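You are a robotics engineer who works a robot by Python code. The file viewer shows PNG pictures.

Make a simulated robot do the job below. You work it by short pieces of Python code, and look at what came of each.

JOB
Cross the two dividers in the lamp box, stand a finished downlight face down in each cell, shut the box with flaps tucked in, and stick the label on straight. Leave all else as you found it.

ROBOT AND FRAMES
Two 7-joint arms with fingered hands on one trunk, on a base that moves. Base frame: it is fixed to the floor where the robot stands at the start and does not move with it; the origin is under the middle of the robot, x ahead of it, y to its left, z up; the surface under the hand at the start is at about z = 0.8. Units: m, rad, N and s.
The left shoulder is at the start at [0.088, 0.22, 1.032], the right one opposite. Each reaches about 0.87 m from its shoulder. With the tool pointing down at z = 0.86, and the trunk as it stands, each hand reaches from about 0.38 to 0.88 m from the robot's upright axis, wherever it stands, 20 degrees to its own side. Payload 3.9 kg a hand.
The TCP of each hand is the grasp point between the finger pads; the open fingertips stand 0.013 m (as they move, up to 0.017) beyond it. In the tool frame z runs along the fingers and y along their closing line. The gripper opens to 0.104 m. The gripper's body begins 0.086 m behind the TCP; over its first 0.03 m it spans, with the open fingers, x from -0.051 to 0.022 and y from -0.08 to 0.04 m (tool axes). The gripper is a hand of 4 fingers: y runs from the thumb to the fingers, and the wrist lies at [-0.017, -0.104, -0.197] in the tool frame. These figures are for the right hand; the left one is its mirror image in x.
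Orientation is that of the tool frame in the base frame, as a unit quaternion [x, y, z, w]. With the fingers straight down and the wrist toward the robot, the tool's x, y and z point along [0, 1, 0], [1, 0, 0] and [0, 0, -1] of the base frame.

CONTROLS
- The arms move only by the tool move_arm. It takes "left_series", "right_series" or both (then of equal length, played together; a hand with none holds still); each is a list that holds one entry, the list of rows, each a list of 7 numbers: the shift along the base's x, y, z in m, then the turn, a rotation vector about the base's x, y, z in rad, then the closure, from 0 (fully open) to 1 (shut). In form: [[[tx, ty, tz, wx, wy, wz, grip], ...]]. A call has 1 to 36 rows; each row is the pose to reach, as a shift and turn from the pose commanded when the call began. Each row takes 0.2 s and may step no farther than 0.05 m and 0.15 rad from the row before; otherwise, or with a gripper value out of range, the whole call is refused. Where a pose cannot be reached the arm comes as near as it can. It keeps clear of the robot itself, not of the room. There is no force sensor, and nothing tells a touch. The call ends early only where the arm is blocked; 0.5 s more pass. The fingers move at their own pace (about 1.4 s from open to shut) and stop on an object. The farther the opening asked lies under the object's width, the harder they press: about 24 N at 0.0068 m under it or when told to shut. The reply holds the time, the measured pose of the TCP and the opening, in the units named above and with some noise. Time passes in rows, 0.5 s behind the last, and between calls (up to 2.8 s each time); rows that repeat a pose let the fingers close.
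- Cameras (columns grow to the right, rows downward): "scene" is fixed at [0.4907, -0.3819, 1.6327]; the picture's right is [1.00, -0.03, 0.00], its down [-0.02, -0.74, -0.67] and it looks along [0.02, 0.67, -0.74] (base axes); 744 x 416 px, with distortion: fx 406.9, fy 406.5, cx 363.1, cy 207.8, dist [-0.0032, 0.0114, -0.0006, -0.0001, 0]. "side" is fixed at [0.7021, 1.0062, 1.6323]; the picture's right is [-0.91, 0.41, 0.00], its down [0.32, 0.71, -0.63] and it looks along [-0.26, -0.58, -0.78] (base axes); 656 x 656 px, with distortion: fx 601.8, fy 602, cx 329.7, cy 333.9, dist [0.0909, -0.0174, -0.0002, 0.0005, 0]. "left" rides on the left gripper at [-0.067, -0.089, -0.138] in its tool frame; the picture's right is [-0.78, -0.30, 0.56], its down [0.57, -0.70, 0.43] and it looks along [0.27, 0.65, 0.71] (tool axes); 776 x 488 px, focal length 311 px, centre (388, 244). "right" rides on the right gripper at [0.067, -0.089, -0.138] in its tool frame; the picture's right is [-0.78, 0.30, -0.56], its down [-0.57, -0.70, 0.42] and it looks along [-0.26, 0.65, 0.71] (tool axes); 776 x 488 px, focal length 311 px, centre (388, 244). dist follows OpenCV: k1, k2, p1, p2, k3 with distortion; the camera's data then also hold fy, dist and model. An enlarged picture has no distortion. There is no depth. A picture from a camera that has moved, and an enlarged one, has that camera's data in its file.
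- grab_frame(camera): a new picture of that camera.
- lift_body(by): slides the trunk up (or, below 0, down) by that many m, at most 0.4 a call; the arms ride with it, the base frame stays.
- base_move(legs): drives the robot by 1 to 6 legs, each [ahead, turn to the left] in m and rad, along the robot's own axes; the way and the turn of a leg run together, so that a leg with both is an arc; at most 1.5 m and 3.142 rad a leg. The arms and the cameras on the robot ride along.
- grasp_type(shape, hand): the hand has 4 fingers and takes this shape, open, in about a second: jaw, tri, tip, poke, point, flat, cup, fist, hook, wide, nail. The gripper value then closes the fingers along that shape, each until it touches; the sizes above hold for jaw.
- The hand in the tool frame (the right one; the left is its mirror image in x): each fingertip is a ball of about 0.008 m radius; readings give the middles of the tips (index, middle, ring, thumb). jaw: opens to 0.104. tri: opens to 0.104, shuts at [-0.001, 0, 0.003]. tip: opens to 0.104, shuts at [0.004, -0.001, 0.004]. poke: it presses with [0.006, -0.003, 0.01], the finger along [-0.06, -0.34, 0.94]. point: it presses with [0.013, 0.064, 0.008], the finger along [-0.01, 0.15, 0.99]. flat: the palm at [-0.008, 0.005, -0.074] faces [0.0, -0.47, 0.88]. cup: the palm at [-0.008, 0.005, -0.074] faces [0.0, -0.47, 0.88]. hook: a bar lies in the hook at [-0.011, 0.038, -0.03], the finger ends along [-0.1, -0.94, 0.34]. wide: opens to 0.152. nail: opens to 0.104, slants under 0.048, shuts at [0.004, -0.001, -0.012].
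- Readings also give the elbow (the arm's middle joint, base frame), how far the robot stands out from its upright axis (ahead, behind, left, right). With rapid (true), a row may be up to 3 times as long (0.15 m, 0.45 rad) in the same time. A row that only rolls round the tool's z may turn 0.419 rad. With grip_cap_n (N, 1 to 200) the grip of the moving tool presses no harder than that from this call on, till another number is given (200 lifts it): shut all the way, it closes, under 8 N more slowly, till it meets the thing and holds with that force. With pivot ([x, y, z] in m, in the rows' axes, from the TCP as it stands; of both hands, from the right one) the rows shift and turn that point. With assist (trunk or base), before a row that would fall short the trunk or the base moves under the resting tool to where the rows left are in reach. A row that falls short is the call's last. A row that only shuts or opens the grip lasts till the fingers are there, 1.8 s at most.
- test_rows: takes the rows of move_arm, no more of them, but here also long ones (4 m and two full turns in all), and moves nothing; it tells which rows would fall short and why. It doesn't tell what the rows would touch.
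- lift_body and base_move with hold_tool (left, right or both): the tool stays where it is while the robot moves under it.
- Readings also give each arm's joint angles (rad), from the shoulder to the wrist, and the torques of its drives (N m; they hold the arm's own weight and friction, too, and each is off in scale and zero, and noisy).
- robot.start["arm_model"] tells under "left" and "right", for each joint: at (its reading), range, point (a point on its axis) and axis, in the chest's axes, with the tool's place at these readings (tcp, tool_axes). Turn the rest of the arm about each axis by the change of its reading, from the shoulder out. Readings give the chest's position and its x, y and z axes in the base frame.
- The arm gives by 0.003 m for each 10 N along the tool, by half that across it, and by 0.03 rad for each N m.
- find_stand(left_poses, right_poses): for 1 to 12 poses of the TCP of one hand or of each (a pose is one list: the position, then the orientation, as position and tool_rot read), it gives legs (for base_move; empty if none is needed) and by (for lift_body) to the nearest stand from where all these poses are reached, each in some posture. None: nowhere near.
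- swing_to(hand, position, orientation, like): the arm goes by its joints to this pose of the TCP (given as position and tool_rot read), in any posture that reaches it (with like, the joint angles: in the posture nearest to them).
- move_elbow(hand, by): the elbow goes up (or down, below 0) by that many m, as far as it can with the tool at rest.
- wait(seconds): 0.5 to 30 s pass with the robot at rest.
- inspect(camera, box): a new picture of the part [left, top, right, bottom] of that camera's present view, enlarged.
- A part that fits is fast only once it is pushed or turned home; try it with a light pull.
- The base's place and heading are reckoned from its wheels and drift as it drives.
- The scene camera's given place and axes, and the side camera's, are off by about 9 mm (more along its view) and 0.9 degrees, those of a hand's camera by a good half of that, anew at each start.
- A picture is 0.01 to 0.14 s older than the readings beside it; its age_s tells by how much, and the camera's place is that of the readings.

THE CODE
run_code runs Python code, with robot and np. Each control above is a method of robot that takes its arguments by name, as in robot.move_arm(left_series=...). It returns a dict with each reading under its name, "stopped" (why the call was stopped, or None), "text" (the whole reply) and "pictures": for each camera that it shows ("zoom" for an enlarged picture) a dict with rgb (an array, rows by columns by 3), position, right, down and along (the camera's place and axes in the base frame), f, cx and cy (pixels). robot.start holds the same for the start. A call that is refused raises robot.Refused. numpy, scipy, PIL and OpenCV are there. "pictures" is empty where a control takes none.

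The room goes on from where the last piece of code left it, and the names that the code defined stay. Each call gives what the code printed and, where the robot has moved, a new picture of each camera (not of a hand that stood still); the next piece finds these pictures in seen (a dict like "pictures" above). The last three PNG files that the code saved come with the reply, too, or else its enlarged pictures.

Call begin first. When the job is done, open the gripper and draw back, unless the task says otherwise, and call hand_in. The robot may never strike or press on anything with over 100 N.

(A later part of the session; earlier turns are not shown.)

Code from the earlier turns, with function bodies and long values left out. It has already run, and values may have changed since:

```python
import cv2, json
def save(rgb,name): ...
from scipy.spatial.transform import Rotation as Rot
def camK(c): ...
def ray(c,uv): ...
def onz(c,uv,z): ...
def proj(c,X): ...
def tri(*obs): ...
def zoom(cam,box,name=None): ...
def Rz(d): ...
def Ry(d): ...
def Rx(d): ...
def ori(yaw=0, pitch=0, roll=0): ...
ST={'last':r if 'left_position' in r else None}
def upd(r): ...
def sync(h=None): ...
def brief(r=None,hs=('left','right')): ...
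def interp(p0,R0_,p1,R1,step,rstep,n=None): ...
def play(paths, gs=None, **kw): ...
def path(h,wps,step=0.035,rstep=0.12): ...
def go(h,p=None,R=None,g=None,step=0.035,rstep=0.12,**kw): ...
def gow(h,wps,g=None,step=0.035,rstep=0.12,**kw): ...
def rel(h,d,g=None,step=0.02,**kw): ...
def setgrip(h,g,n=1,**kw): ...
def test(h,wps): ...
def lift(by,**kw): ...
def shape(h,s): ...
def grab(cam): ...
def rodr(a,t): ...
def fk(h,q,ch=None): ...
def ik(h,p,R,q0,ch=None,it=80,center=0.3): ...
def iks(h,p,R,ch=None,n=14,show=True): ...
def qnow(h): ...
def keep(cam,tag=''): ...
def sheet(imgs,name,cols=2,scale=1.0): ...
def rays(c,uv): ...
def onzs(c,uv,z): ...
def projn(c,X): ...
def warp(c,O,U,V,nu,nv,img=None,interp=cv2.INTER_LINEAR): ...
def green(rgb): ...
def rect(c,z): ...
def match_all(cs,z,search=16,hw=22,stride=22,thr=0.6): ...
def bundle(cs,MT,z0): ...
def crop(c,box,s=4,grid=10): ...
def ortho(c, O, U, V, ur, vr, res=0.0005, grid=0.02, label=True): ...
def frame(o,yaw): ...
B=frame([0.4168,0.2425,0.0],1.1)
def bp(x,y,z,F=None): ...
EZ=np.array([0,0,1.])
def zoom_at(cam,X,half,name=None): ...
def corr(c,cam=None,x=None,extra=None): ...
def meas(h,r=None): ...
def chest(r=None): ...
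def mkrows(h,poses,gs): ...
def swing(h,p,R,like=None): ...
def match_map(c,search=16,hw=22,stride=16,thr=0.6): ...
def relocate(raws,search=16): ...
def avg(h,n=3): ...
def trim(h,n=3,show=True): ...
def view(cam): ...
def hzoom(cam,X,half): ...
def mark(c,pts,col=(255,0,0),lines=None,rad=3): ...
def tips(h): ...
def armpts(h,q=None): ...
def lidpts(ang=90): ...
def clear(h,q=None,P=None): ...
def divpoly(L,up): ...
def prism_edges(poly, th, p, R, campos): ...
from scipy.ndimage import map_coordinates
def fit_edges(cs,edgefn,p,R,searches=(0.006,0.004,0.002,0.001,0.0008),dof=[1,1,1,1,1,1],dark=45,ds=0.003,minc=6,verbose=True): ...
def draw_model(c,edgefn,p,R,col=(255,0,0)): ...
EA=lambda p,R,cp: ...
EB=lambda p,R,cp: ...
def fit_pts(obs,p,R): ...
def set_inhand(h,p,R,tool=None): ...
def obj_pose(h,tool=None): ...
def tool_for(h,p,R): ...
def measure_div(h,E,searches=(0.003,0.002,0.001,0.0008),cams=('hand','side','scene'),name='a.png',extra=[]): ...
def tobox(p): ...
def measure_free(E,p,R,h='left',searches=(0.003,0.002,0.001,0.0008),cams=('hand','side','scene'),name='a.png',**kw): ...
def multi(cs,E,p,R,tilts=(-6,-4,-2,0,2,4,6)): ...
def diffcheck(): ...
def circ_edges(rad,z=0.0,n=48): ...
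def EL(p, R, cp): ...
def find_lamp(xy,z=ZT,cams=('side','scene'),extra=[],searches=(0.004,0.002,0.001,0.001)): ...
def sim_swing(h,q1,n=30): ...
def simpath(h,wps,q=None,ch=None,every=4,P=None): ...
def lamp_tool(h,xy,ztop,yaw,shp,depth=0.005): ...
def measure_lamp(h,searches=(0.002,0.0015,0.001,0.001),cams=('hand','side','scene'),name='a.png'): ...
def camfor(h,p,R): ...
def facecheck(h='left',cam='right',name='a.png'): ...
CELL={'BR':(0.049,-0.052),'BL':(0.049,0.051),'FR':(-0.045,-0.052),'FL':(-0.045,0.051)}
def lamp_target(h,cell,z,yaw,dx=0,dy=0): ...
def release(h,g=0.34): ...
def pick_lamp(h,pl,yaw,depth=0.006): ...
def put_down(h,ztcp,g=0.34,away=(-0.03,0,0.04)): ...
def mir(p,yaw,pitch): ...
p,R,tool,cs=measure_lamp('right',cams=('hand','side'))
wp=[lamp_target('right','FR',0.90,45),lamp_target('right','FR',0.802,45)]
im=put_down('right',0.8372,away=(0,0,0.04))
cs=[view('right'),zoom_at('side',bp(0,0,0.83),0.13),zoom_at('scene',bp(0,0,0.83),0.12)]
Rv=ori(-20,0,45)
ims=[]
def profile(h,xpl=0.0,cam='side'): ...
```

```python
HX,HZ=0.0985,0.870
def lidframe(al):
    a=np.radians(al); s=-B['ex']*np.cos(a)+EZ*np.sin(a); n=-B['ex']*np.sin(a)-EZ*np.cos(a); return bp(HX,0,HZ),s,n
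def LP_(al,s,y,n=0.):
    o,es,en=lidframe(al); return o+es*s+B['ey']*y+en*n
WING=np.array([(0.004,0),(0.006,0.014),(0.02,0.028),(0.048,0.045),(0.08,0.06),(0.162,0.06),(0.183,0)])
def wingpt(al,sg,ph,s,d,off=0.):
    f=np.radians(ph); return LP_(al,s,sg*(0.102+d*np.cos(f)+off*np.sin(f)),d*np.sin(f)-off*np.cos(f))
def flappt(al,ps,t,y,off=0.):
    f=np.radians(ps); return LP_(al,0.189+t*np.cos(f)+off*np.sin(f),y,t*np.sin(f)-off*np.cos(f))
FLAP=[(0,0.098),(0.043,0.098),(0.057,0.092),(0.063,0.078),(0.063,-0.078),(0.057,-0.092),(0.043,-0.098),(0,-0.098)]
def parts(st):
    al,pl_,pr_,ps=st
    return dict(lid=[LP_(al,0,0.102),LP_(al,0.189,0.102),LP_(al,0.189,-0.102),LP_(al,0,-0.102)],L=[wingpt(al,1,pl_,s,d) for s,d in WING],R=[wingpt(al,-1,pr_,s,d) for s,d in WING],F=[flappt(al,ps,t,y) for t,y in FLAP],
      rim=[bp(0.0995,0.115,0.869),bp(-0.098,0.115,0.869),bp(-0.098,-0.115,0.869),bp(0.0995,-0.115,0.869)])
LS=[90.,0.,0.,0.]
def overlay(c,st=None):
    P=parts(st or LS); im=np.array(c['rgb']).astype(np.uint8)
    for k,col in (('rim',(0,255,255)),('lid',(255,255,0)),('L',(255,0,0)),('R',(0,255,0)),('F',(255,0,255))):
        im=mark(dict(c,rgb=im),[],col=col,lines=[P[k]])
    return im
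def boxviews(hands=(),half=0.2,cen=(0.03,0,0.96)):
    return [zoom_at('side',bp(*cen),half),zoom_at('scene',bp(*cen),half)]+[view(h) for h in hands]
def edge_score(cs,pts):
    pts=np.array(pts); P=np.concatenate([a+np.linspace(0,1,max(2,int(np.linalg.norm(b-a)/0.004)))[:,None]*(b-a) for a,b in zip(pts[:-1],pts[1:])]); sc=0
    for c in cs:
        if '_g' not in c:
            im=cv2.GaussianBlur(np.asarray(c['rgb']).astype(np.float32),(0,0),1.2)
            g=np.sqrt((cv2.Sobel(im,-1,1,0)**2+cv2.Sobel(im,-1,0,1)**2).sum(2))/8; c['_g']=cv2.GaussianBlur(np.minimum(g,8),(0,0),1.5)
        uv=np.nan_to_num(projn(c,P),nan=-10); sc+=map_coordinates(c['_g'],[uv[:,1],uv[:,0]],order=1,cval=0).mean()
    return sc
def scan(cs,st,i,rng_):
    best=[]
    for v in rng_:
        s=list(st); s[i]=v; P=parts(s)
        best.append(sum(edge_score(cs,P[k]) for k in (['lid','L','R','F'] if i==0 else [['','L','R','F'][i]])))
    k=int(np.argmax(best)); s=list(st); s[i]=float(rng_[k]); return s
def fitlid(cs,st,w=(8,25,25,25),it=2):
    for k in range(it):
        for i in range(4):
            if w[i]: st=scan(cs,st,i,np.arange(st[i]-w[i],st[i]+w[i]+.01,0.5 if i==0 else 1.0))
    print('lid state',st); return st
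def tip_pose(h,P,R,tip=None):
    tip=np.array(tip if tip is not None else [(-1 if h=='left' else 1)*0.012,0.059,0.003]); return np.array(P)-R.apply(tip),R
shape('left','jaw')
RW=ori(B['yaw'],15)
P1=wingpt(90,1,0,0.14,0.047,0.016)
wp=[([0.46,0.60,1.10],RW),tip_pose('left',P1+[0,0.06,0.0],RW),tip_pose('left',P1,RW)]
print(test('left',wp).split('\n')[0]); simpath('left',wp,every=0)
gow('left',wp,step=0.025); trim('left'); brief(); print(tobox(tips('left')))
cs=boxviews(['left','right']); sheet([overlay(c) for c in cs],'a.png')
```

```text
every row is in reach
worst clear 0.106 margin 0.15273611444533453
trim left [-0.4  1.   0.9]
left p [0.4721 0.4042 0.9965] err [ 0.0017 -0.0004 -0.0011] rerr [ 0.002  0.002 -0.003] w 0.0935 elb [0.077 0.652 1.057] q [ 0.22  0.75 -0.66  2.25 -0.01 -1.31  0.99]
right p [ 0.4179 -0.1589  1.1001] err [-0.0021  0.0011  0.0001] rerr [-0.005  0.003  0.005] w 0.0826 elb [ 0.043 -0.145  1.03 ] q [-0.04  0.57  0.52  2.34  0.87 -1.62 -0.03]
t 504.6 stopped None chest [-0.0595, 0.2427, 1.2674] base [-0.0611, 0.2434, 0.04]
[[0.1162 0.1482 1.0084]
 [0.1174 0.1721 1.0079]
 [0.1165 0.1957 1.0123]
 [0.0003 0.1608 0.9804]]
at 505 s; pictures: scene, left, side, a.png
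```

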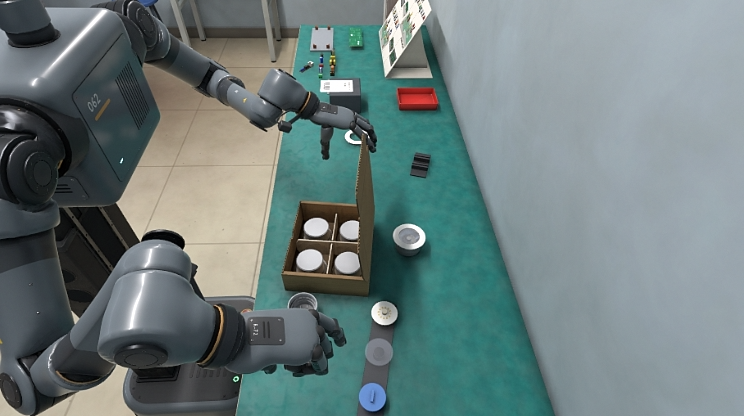

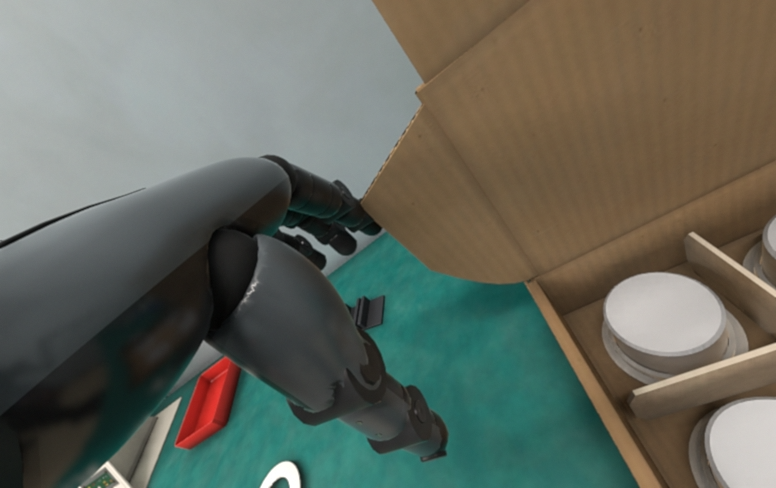

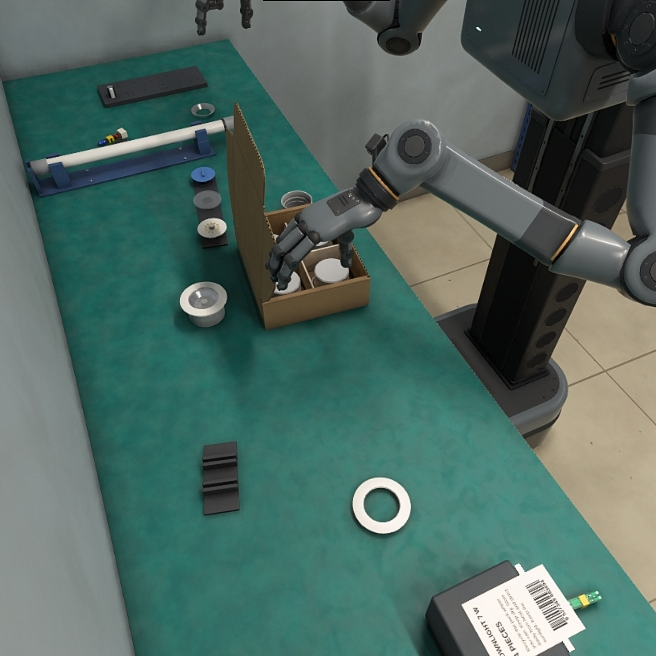

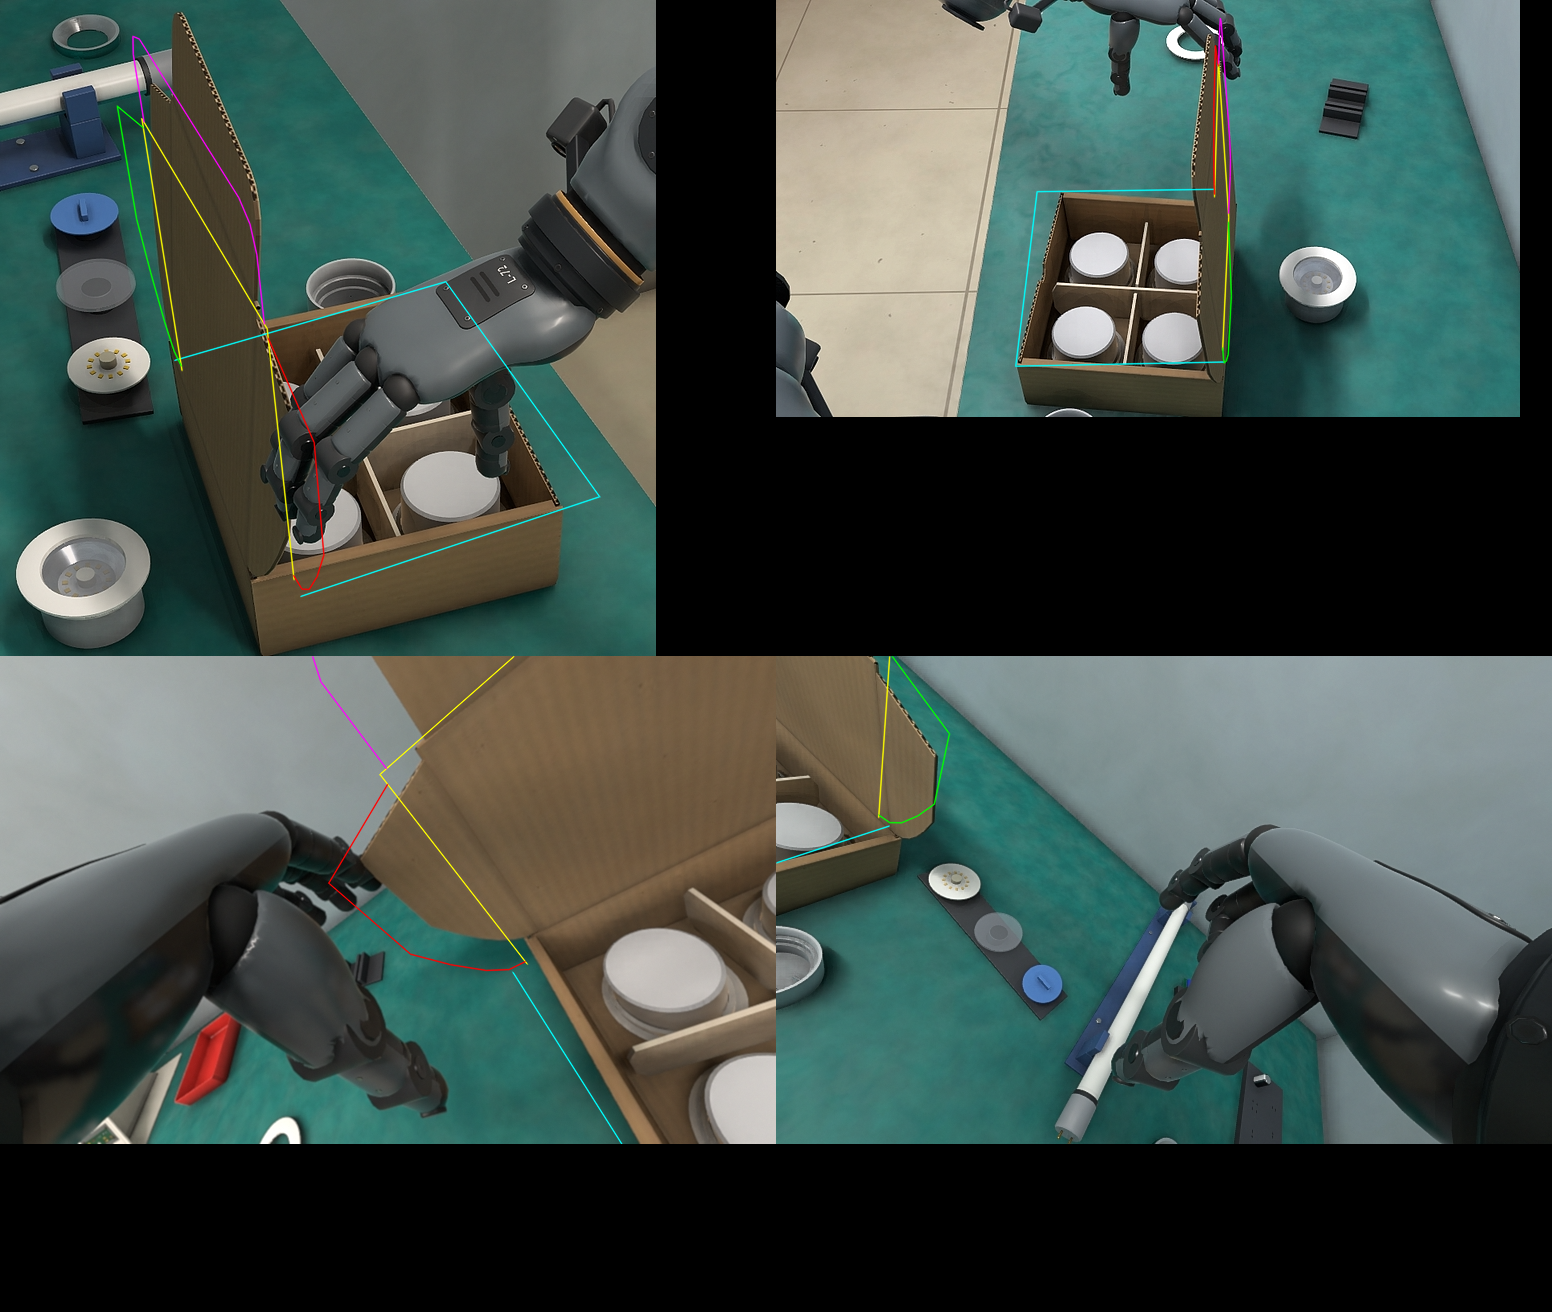

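```python
rel('left',[0.003,0.03,0],step=0.008); rel('left',[0,0.04,0.02]); go('left',[0.43,0.55,1.08],ori(-10,-5))
go('right',[0.42,-0.10,1.08],ori(20,0))
def rim_edges(p,R,cp):
    E=[]; z=0.0
    for y in (0.115,0.106,-0.106,-0.115): E.append((np.array([-0.092,y,z]),np.array([0.092,y,z])))
    E.append((np.array([-0.0963,-0.10,z]),np.array([-0.0963,-0.02,z]))); E.append((np.array([-0.0963,0.02,z]),np.array([-0.0963,0.10,z])))
    return E
cs=boxviews(['left','right'],half=0.17,cen=(0,0,0.90))
sheet([ortho(c,bp(0,0,0.869),-B['ey'],B['ex'],(-0.14,0.16),(-0.13,0.14),res=0.0004,grid=0.01) for c in cs],'a.png')
```

```text
at 512 s; pictures: scene, right, left, side, a.png
```

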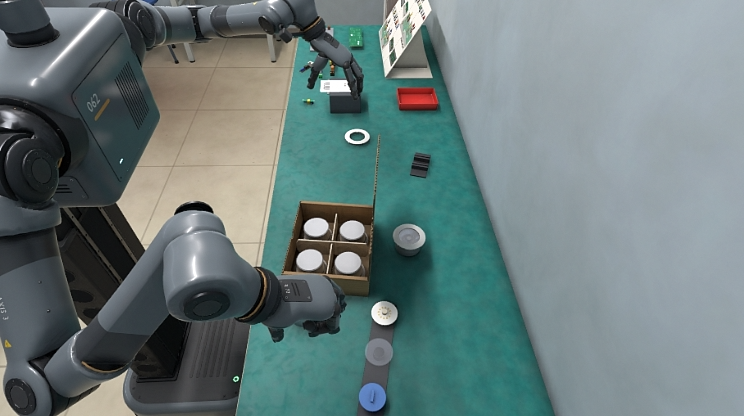

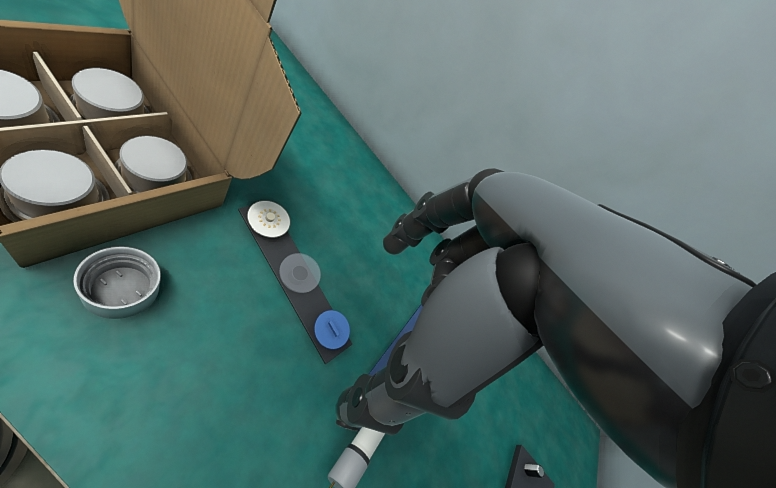

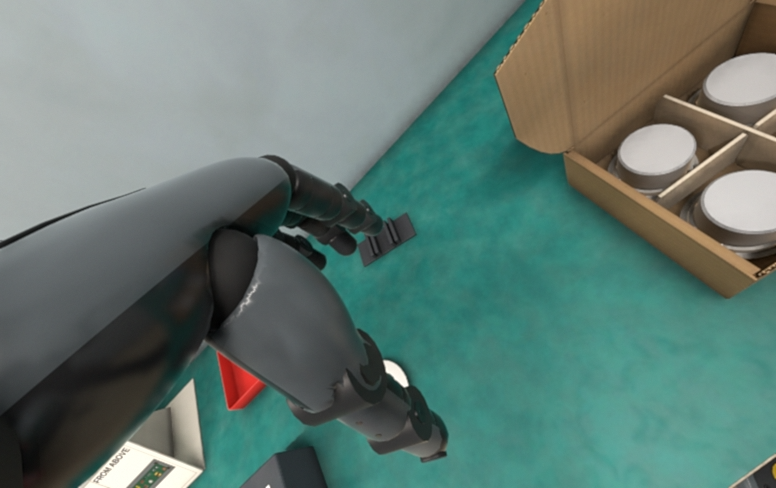

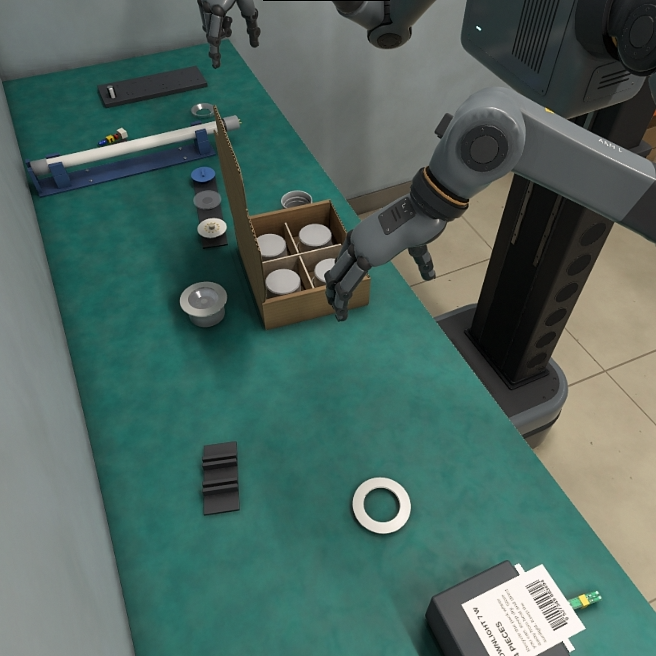

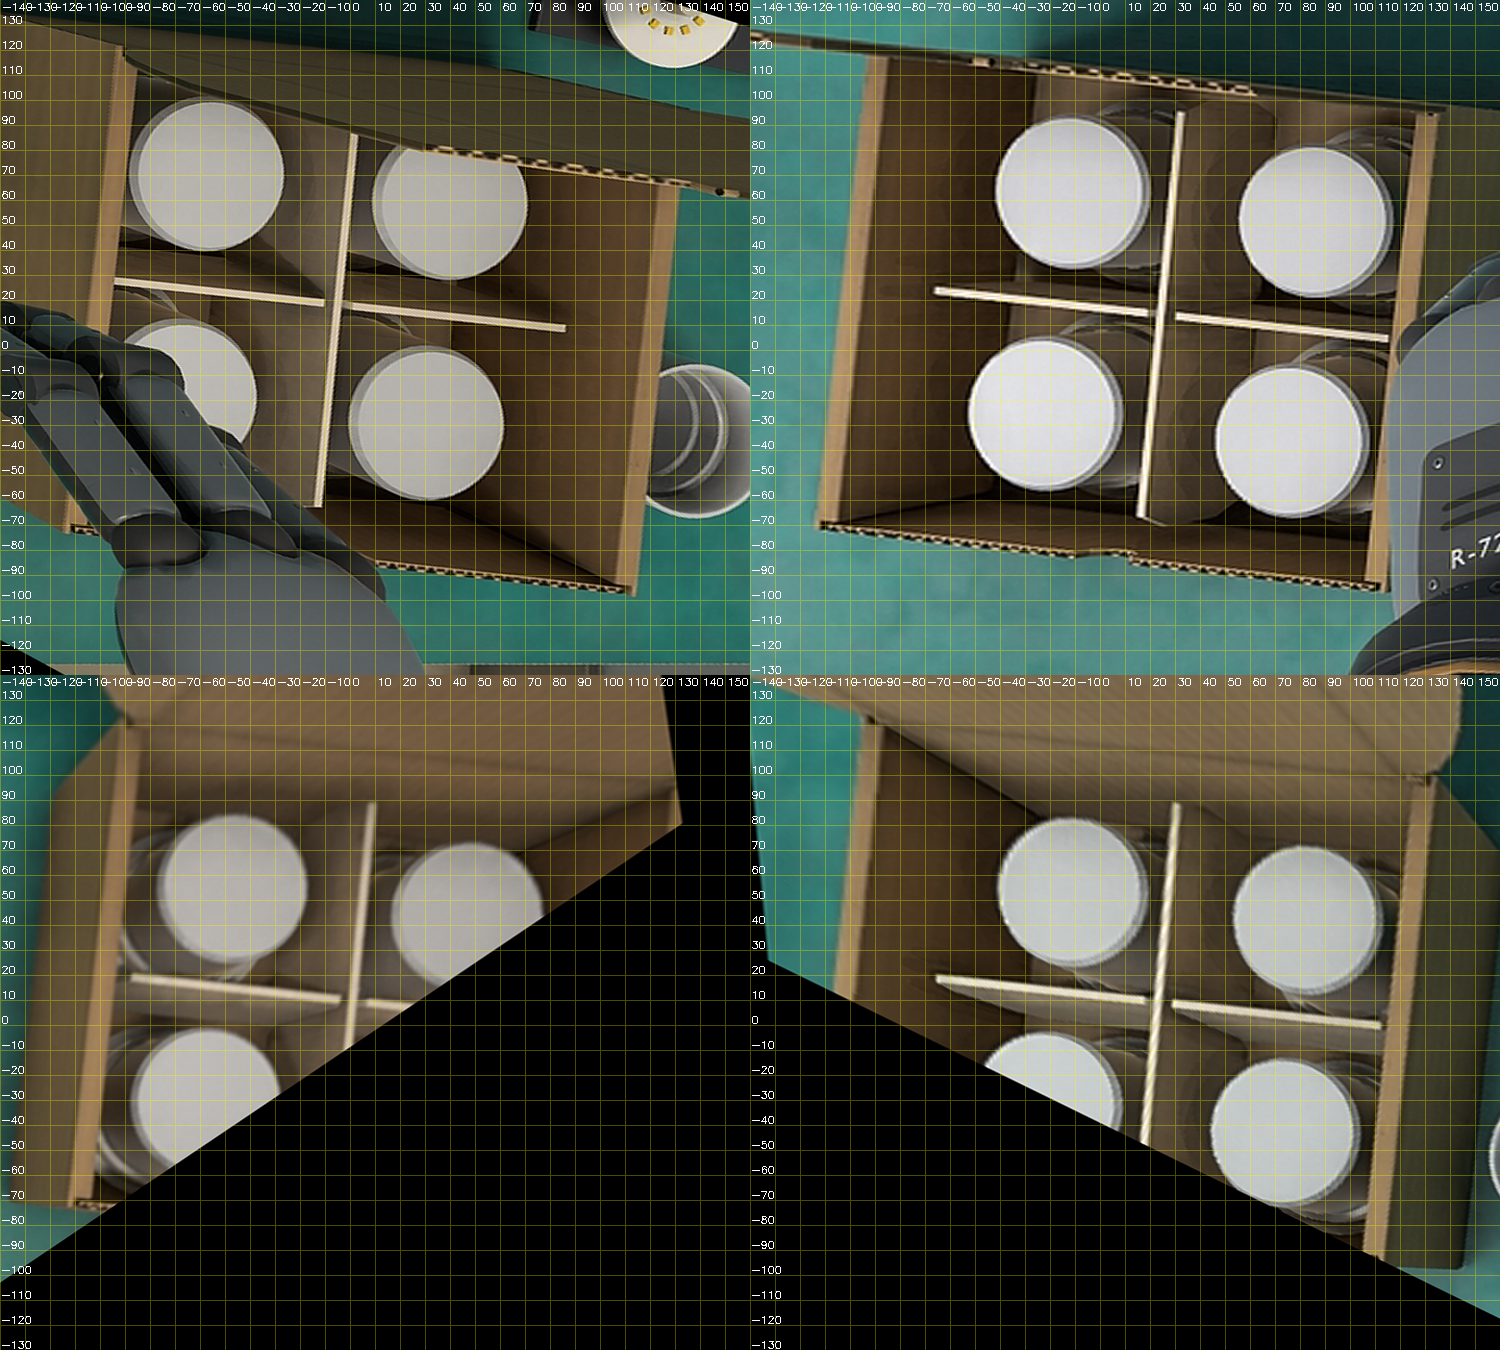

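```python
import inspect as _i
brief()
```

```text
left p [0.4311 0.5522 1.0772] err [ 0.0011  0.0022 -0.0028] rerr [-0.001 -0.003 -0.009] w 0.0938 elb [0.05  0.735 1.164] q [ 0.14  1.19 -0.04  2.3   1.06 -1.41  0.53]
right p [ 0.4195 -0.0984  1.0786] err [-0.0005  0.0016 -0.0014] rerr [-0.004  0.001  0.003] w 0.0826 elb [ 0.062 -0.158  1.043] q [ 0.04  0.65  0.34  2.33  0.91 -1.72  0.  ]
t 511.6 stopped None chest [-0.0578, 0.242, 1.2677] base [-0.0612, 0.2434, 0.04]
at 512 s; pictures: none, as the robot has not moved
```

```python
B=frame([0.429,0.2312,0],-5.0)
cs=[zoom_at('side',bp(0,0,0.869),0.17),zoom_at('scene',bp(0,0,0.869),0.17)]
p,R=fit_edges(cs,rim_edges,bp(0,0,0.869),Rz(B['yaw']),searches=(0.003,0.002,0.001),dof=[1,1,0,0,0,1])
sheet([ortho(c,bp(0,0,0.869),-B['ey'],B['ex'],(-0.16,0.16),(-0.14,0.14),res=0.0005) for c in cs],'a.png')
vs=boxviews()
sheet([overlay(c) for c in vs],'b.png')
sheet([view('side')['rgb'] if False else grab('side')['rgb'],grab('scene')['rgb']],'c.png')
```

```text
fit n [186, 260] res mm 0.16 p [0.4285 0.2324 0.869 ] rpy [ 0.    0.   -5.14]
at 516 s; pictures: a.png, b.png, c.png
```

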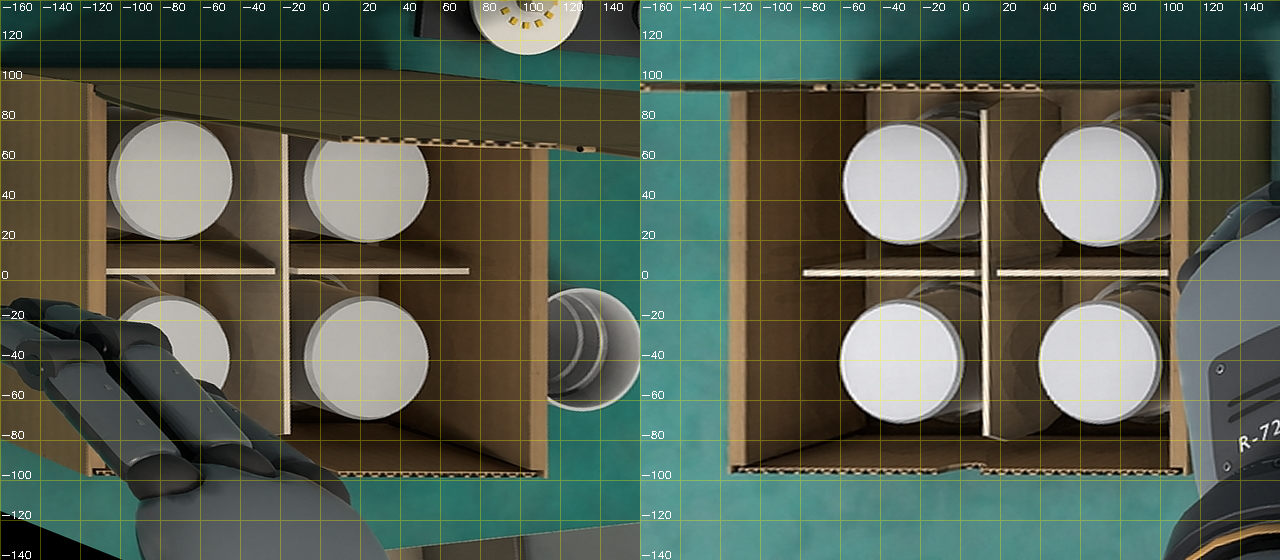

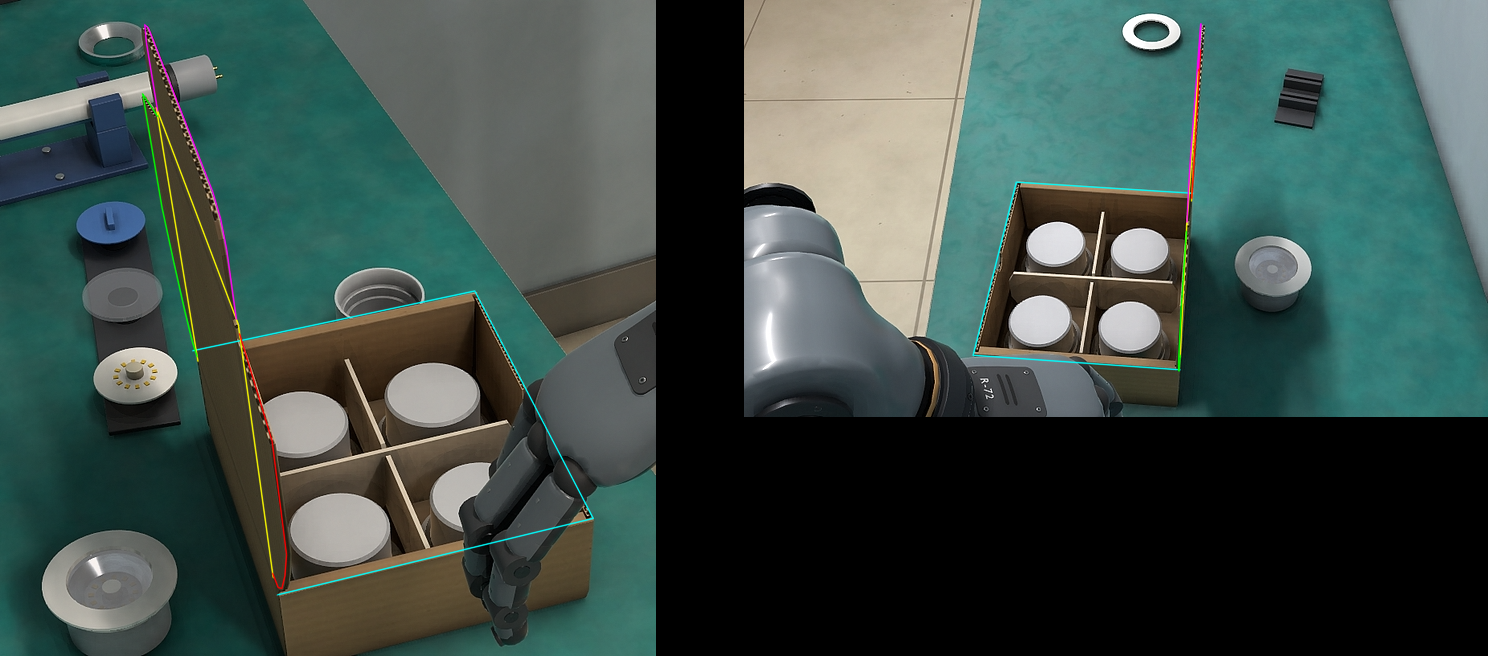

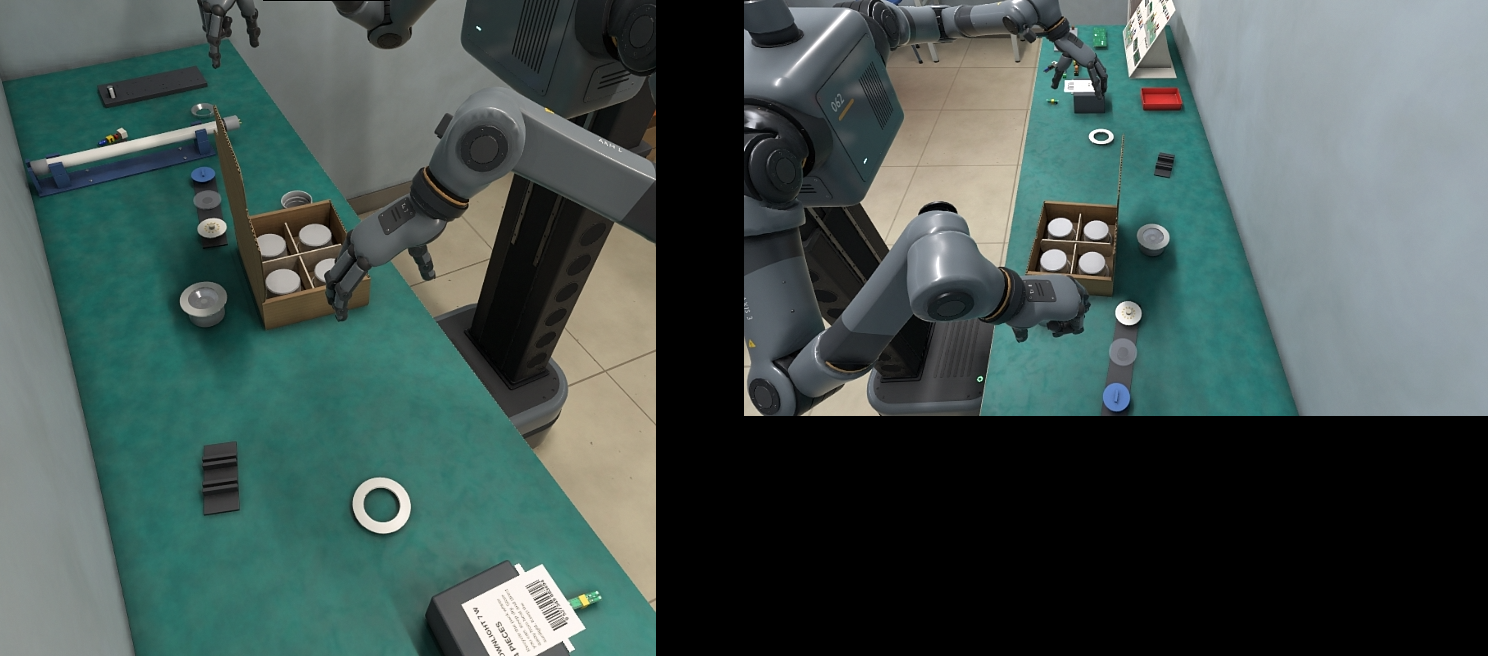

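```python
B=frame([0.4285,0.2324,0],-5.14); LIDP=lidpts()
def sweep_pose(h,ph,al=90,s=0.147,d=0.045,off=0.0095,roll=80,dy=0):
    sg=1 if h=='left' else -1
    R=ori(B['yaw']+sg*dy,0,-sg*roll)
    return tip_pose(h,wingpt(al,sg,ph,s,d,off),R)
for roll in (60,75,90):
  for dy in (0,15):
    print('roll',roll,'dy',dy)
    p0,R_=sweep_pose('left',0,off=0.035,roll=roll,dy=dy)
    wps=[(p0+B['ey']*0.08,R_),(p0,R_)]+[sweep_pose('left',ph,roll=roll,dy=dy) for ph in range(0,151,30)]
    q=simpath('left',wps,every=0); print(q.round(2))
Rb=ori(B['yaw'],0,0)
pb=LP_(90,0.187,0.03)
simpath('right',[(np.array([0.45,-0.05,1.2]),Rb),(pb+[0,0,0.11],Rb),(pb,Rb)],every=3)
```

```text
roll 60 dy 0
worst clear 0.1 margin 0.251964789117173
[ 0.03  0.63 -0.35  2.18  1.07 -0.81  0.79]
roll 60 dy 15
worst clear 0.096 margin 0.20117046678559447
[-0.1   0.44 -0.45  2.26  0.48 -0.79  1.13]
roll 75 dy 0
worst clear 0.104 margin 0.24983699667310777
[-0.04  0.47 -0.23  2.08  1.37 -0.79  0.55]
roll 75 dy 15
worst clear 0.1 margin 0.2313118008028896
[-0.19  0.35 -0.37  2.2   0.8  -0.59  0.9 ]
roll 90 dy 0
worst clear 0.102 margin 0.2449386414876651
[-0.08  0.27 -0.12  1.95  1.62 -0.89  0.34]
roll 90 dy 15
worst clear 0.098 margin 0.23162549341665262
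[-0.22  0.28 -0.29  2.11  1.32 -0.5   0.52]
[ 0.428 -0.088  1.11 ] e 0.000 mg 0.16 [ 0.08  0.77  0.29  2.35  0.92 -1.72  0.23] [0.436 0.364 0.297 0.292 0.26  0.265]
[ 0.45 -0.05  1.2 ] e 0.000 mg 0.17 [ 0.36  1.22  0.08  2.34  1.09 -1.73  0.88] [0.446 0.389 0.308 0.303 0.268 0.262]
[0.474 0.041 1.19 ] e 0.000 mg 0.18 [ 0.8   1.33 -0.47  2.34  1.1  -1.62  1.18] [0.43  0.363 0.264 0.259 0.204 0.222]
[0.498 0.132 1.18 ] e 0.000 mg 0.29 [ 1.16  1.14 -0.87  2.23  1.03 -1.64  1.36] [0.37  0.291 0.234 0.23  0.165 0.204]
[0.521 0.223 1.17 ] e 0.000 mg 0.40 [ 1.42  0.9  -1.14  2.03  1.02 -1.61  1.5 ] [0.312 0.234 0.215 0.213 0.15  0.188]
[0.529 0.253 1.112] e 0.000 mg 0.52 [ 1.46  0.82 -1.33  1.96  0.95 -1.49  1.6 ] [0.289 0.204 0.17  0.163 0.094 0.135]
[0.529 0.253 1.057] e 0.000 mg 0.57 [ 1.41  0.8  -1.42  1.94  0.85 -1.41  1.66] [0.278 0.184 0.136 0.119 0.046 0.094]
worst clear 0.046 margin 0.14879072577615382
at 516 s; pictures: none, as the robot has not moved
```

```python
shape('right','jaw')
gow('right',[(np.array([0.45,-0.05,1.19]),Rb),(pb+[0,0,0.10],Rb)],g=0.45)
trim('right'); brief()
vs=boxviews(('right',),half=0.2,cen=(0.08,0,1.05))
sheet([overlay(c) for c in vs],'a.png')
```

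```text
trim right [-1.  -0.7 -0.8]
left p [0.4309 0.5521 1.0773] err [ 0.0009  0.0021 -0.0027] rerr [-0.001 -0.003 -0.009] w 0.0938 elb [0.05  0.735 1.164] q [ 0.14  1.19 -0.04  2.3   1.06 -1.41  0.53]
right p [0.5298 0.2535 1.1571] err [0.0005 0.     0.0001] rerr [-0.    -0.006 -0.003] w 0.0581 elb [ 0.308 -0.048  1.214] q [ 1.18  0.6  -0.89  1.9   0.72 -1.81  1.35]
t 524.6 stopped None chest [-0.058, 0.2419, 1.2676] base [-0.0612, 0.2434, 0.04]
at 525 s; pictures: scene, right, side, a.png
```

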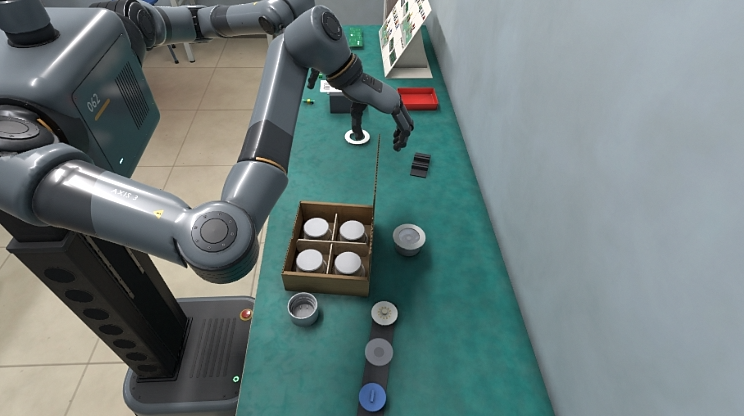

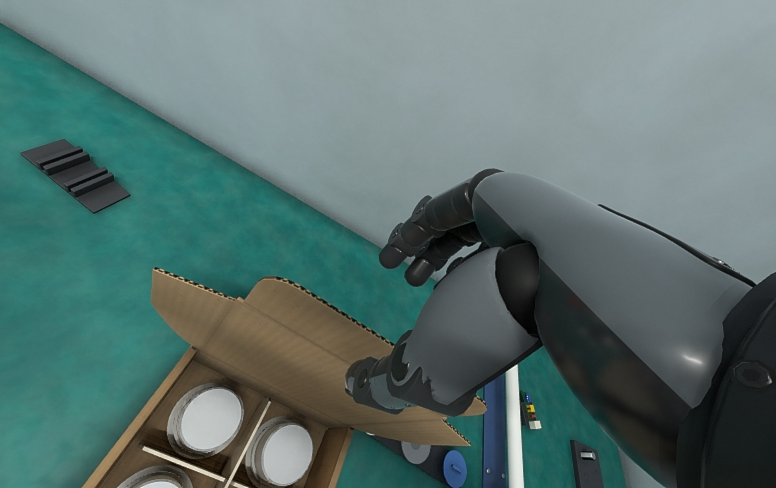

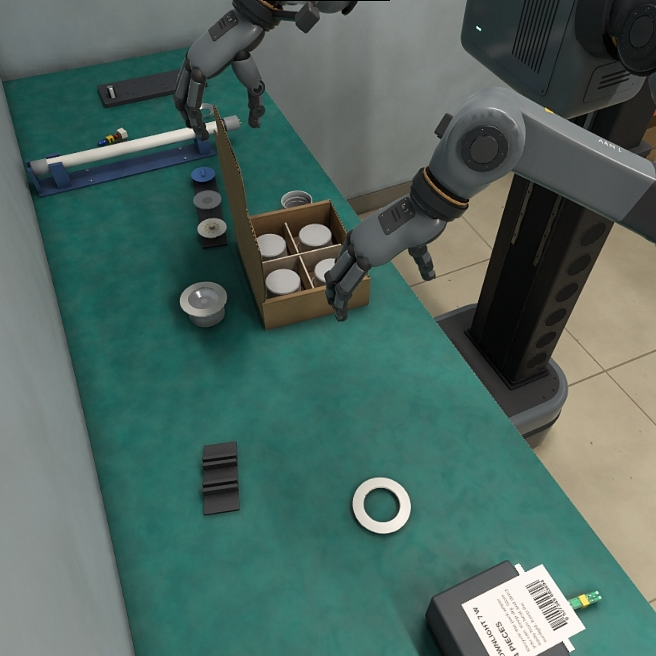

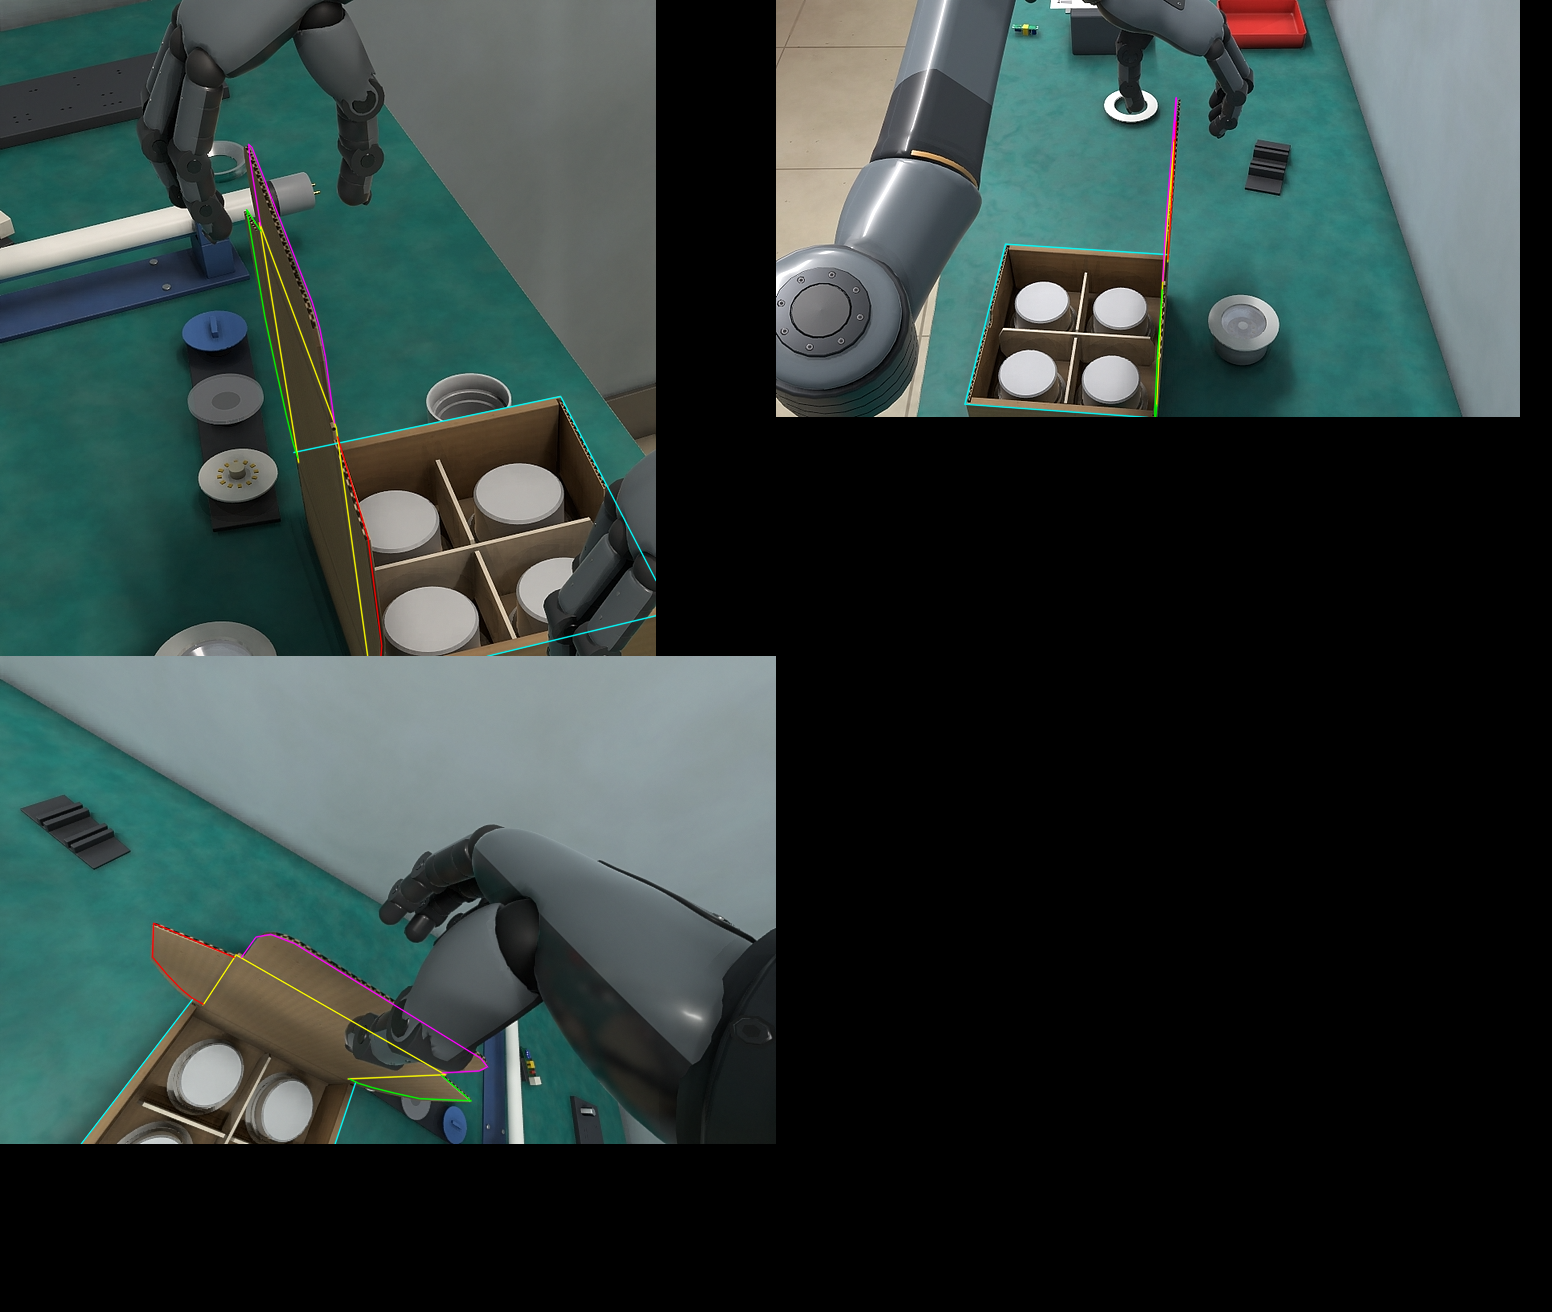

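```python
go('right',LP_(90,0.197,0.03),Rb,step=0.02)
setgrip('right',0.88,grip_cap_n=4)
trim('right'); brief(); print(tobox(tips('right')))
vs=boxviews(('right',),half=0.12,cen=(0.09,0.03,1.08))
sheet([overlay(c) for c in vs],'a.png',cols=3,scale=0.75)
```

```text
trim right [ 0.9  1.6 -0.4]
left p [0.4309 0.5521 1.0773] err [ 0.0009  0.0021 -0.0027] rerr [-0.001 -0.003 -0.009] w 0.0938 elb [0.052 0.736 1.163] q [ 0.14  1.19 -0.04  2.3   1.06 -1.41  0.53]
right p [0.529  0.2528 1.0653] err [-0.0003 -0.0007 -0.0017] rerr [ 0.003  0.003 -0.003] w 0.0115 elb [ 0.294 -0.065  1.175] q [ 1.05  0.61 -1.02  1.9   0.59 -1.67  1.4 ]
t 531.8 stopped None chest [-0.059, 0.2423, 1.2682] base [-0.0612, 0.2434, 0.04]
[[ 0.112   0.0377  1.0615]
 [ 0.1124  0.018   1.061 ]
 [ 0.1115 -0.0018  1.065 ]
 [ 0.0823  0.03    1.0628]]
at 532 s; pictures: scene, right, side, a.png
```

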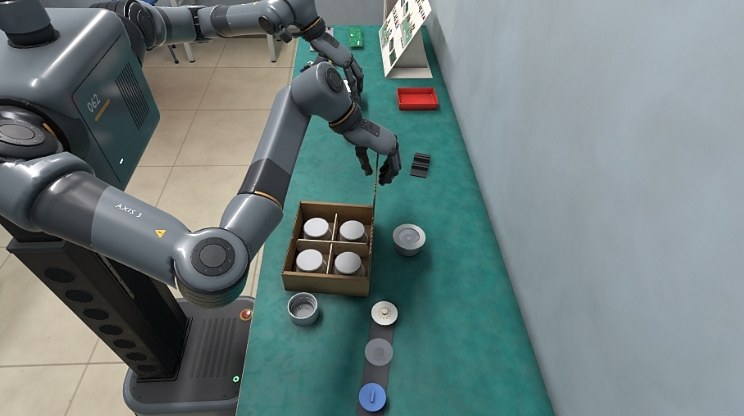

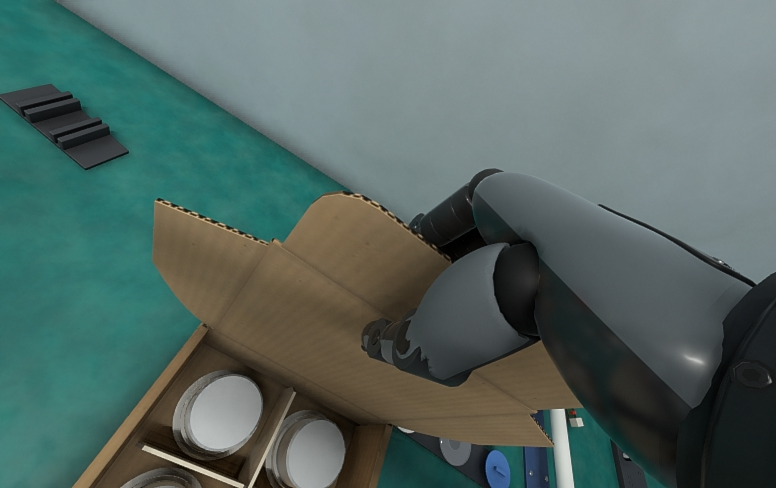

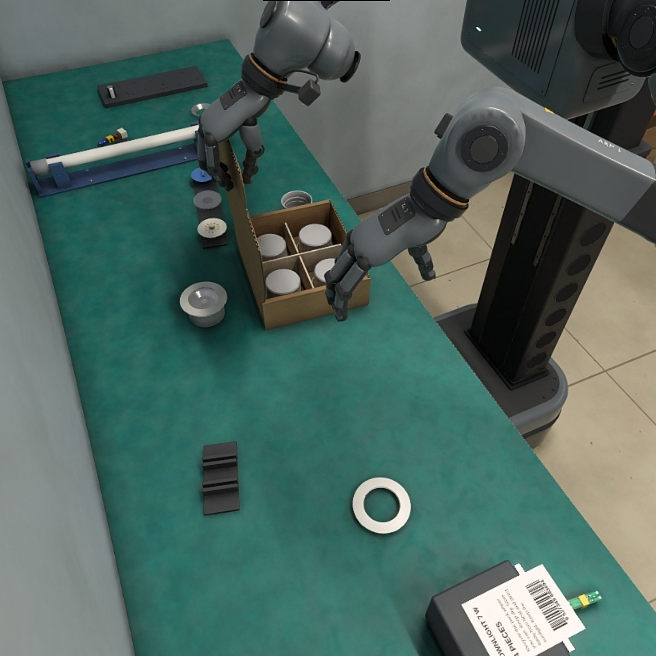

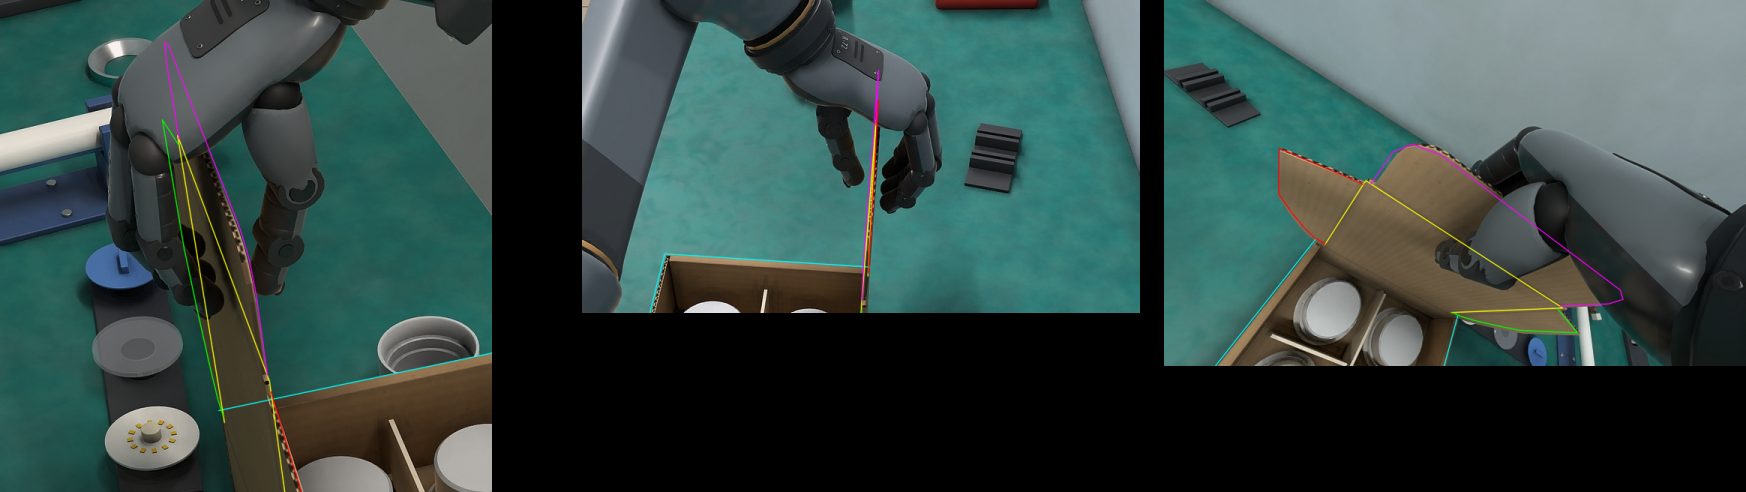

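```python
go('right',LP_(90,0.189,0.03,-0.002),Rb,step=0.01)
setgrip('right',0.95,grip_cap_n=4); setgrip('right',1.0,n=2,grip_cap_n=4)
ROLL=75
p0,RL=sweep_pose('left',0,off=0.04,roll=ROLL)
gow('left',[(p0+B['ey']*0.09+[0,0,0.02],RL)],g=0.0)
go('left',p0,RL,step=0.02); trim('left')
brief(); print(tobox(tips('right')),tobox(tips('left')))
vs=boxviews(('right','left'),half=0.18,cen=(0.07,0.06,1.0))
sheet([overlay(c) for c in vs],'a.png',cols=2)
```

```text
trim left [-0.  -0.5 -1.3]
left p [0.5204 0.3775 1.0068] err [-0.001  -0.0002  0.0006] rerr [0.002 0.002 0.003] w 0.0938 elb [0.08  0.597 1.017] q [ 0.18  0.48 -0.07  1.75  1.57 -0.96  0.39]
right p [0.5307 0.2512 1.0572] err [-0.0006 -0.0021 -0.0018] rerr [ 0.002  0.004 -0.   ] w 0.0083 elb [ 0.291 -0.064  1.171] q [ 1.04  0.61 -1.03  1.88  0.58 -1.65  1.4 ]
t 542.5 stopped None chest [-0.059, 0.2423, 1.2681] base [-0.0612, 0.2434, 0.04]
[[ 0.1124  0.0361  1.0542]
 [ 0.1099  0.0158  1.0523]
 [ 0.1088 -0.0023  1.0572]
 [ 0.0921  0.0296  1.0555]] [[0.1376 0.1465 1.0176]
 [0.1384 0.152  0.9943]
 [0.1385 0.1624 0.9727]
 [0.017  0.1517 1.0067]]
at 543 s; pictures: scene, right, left, side, a.png
```

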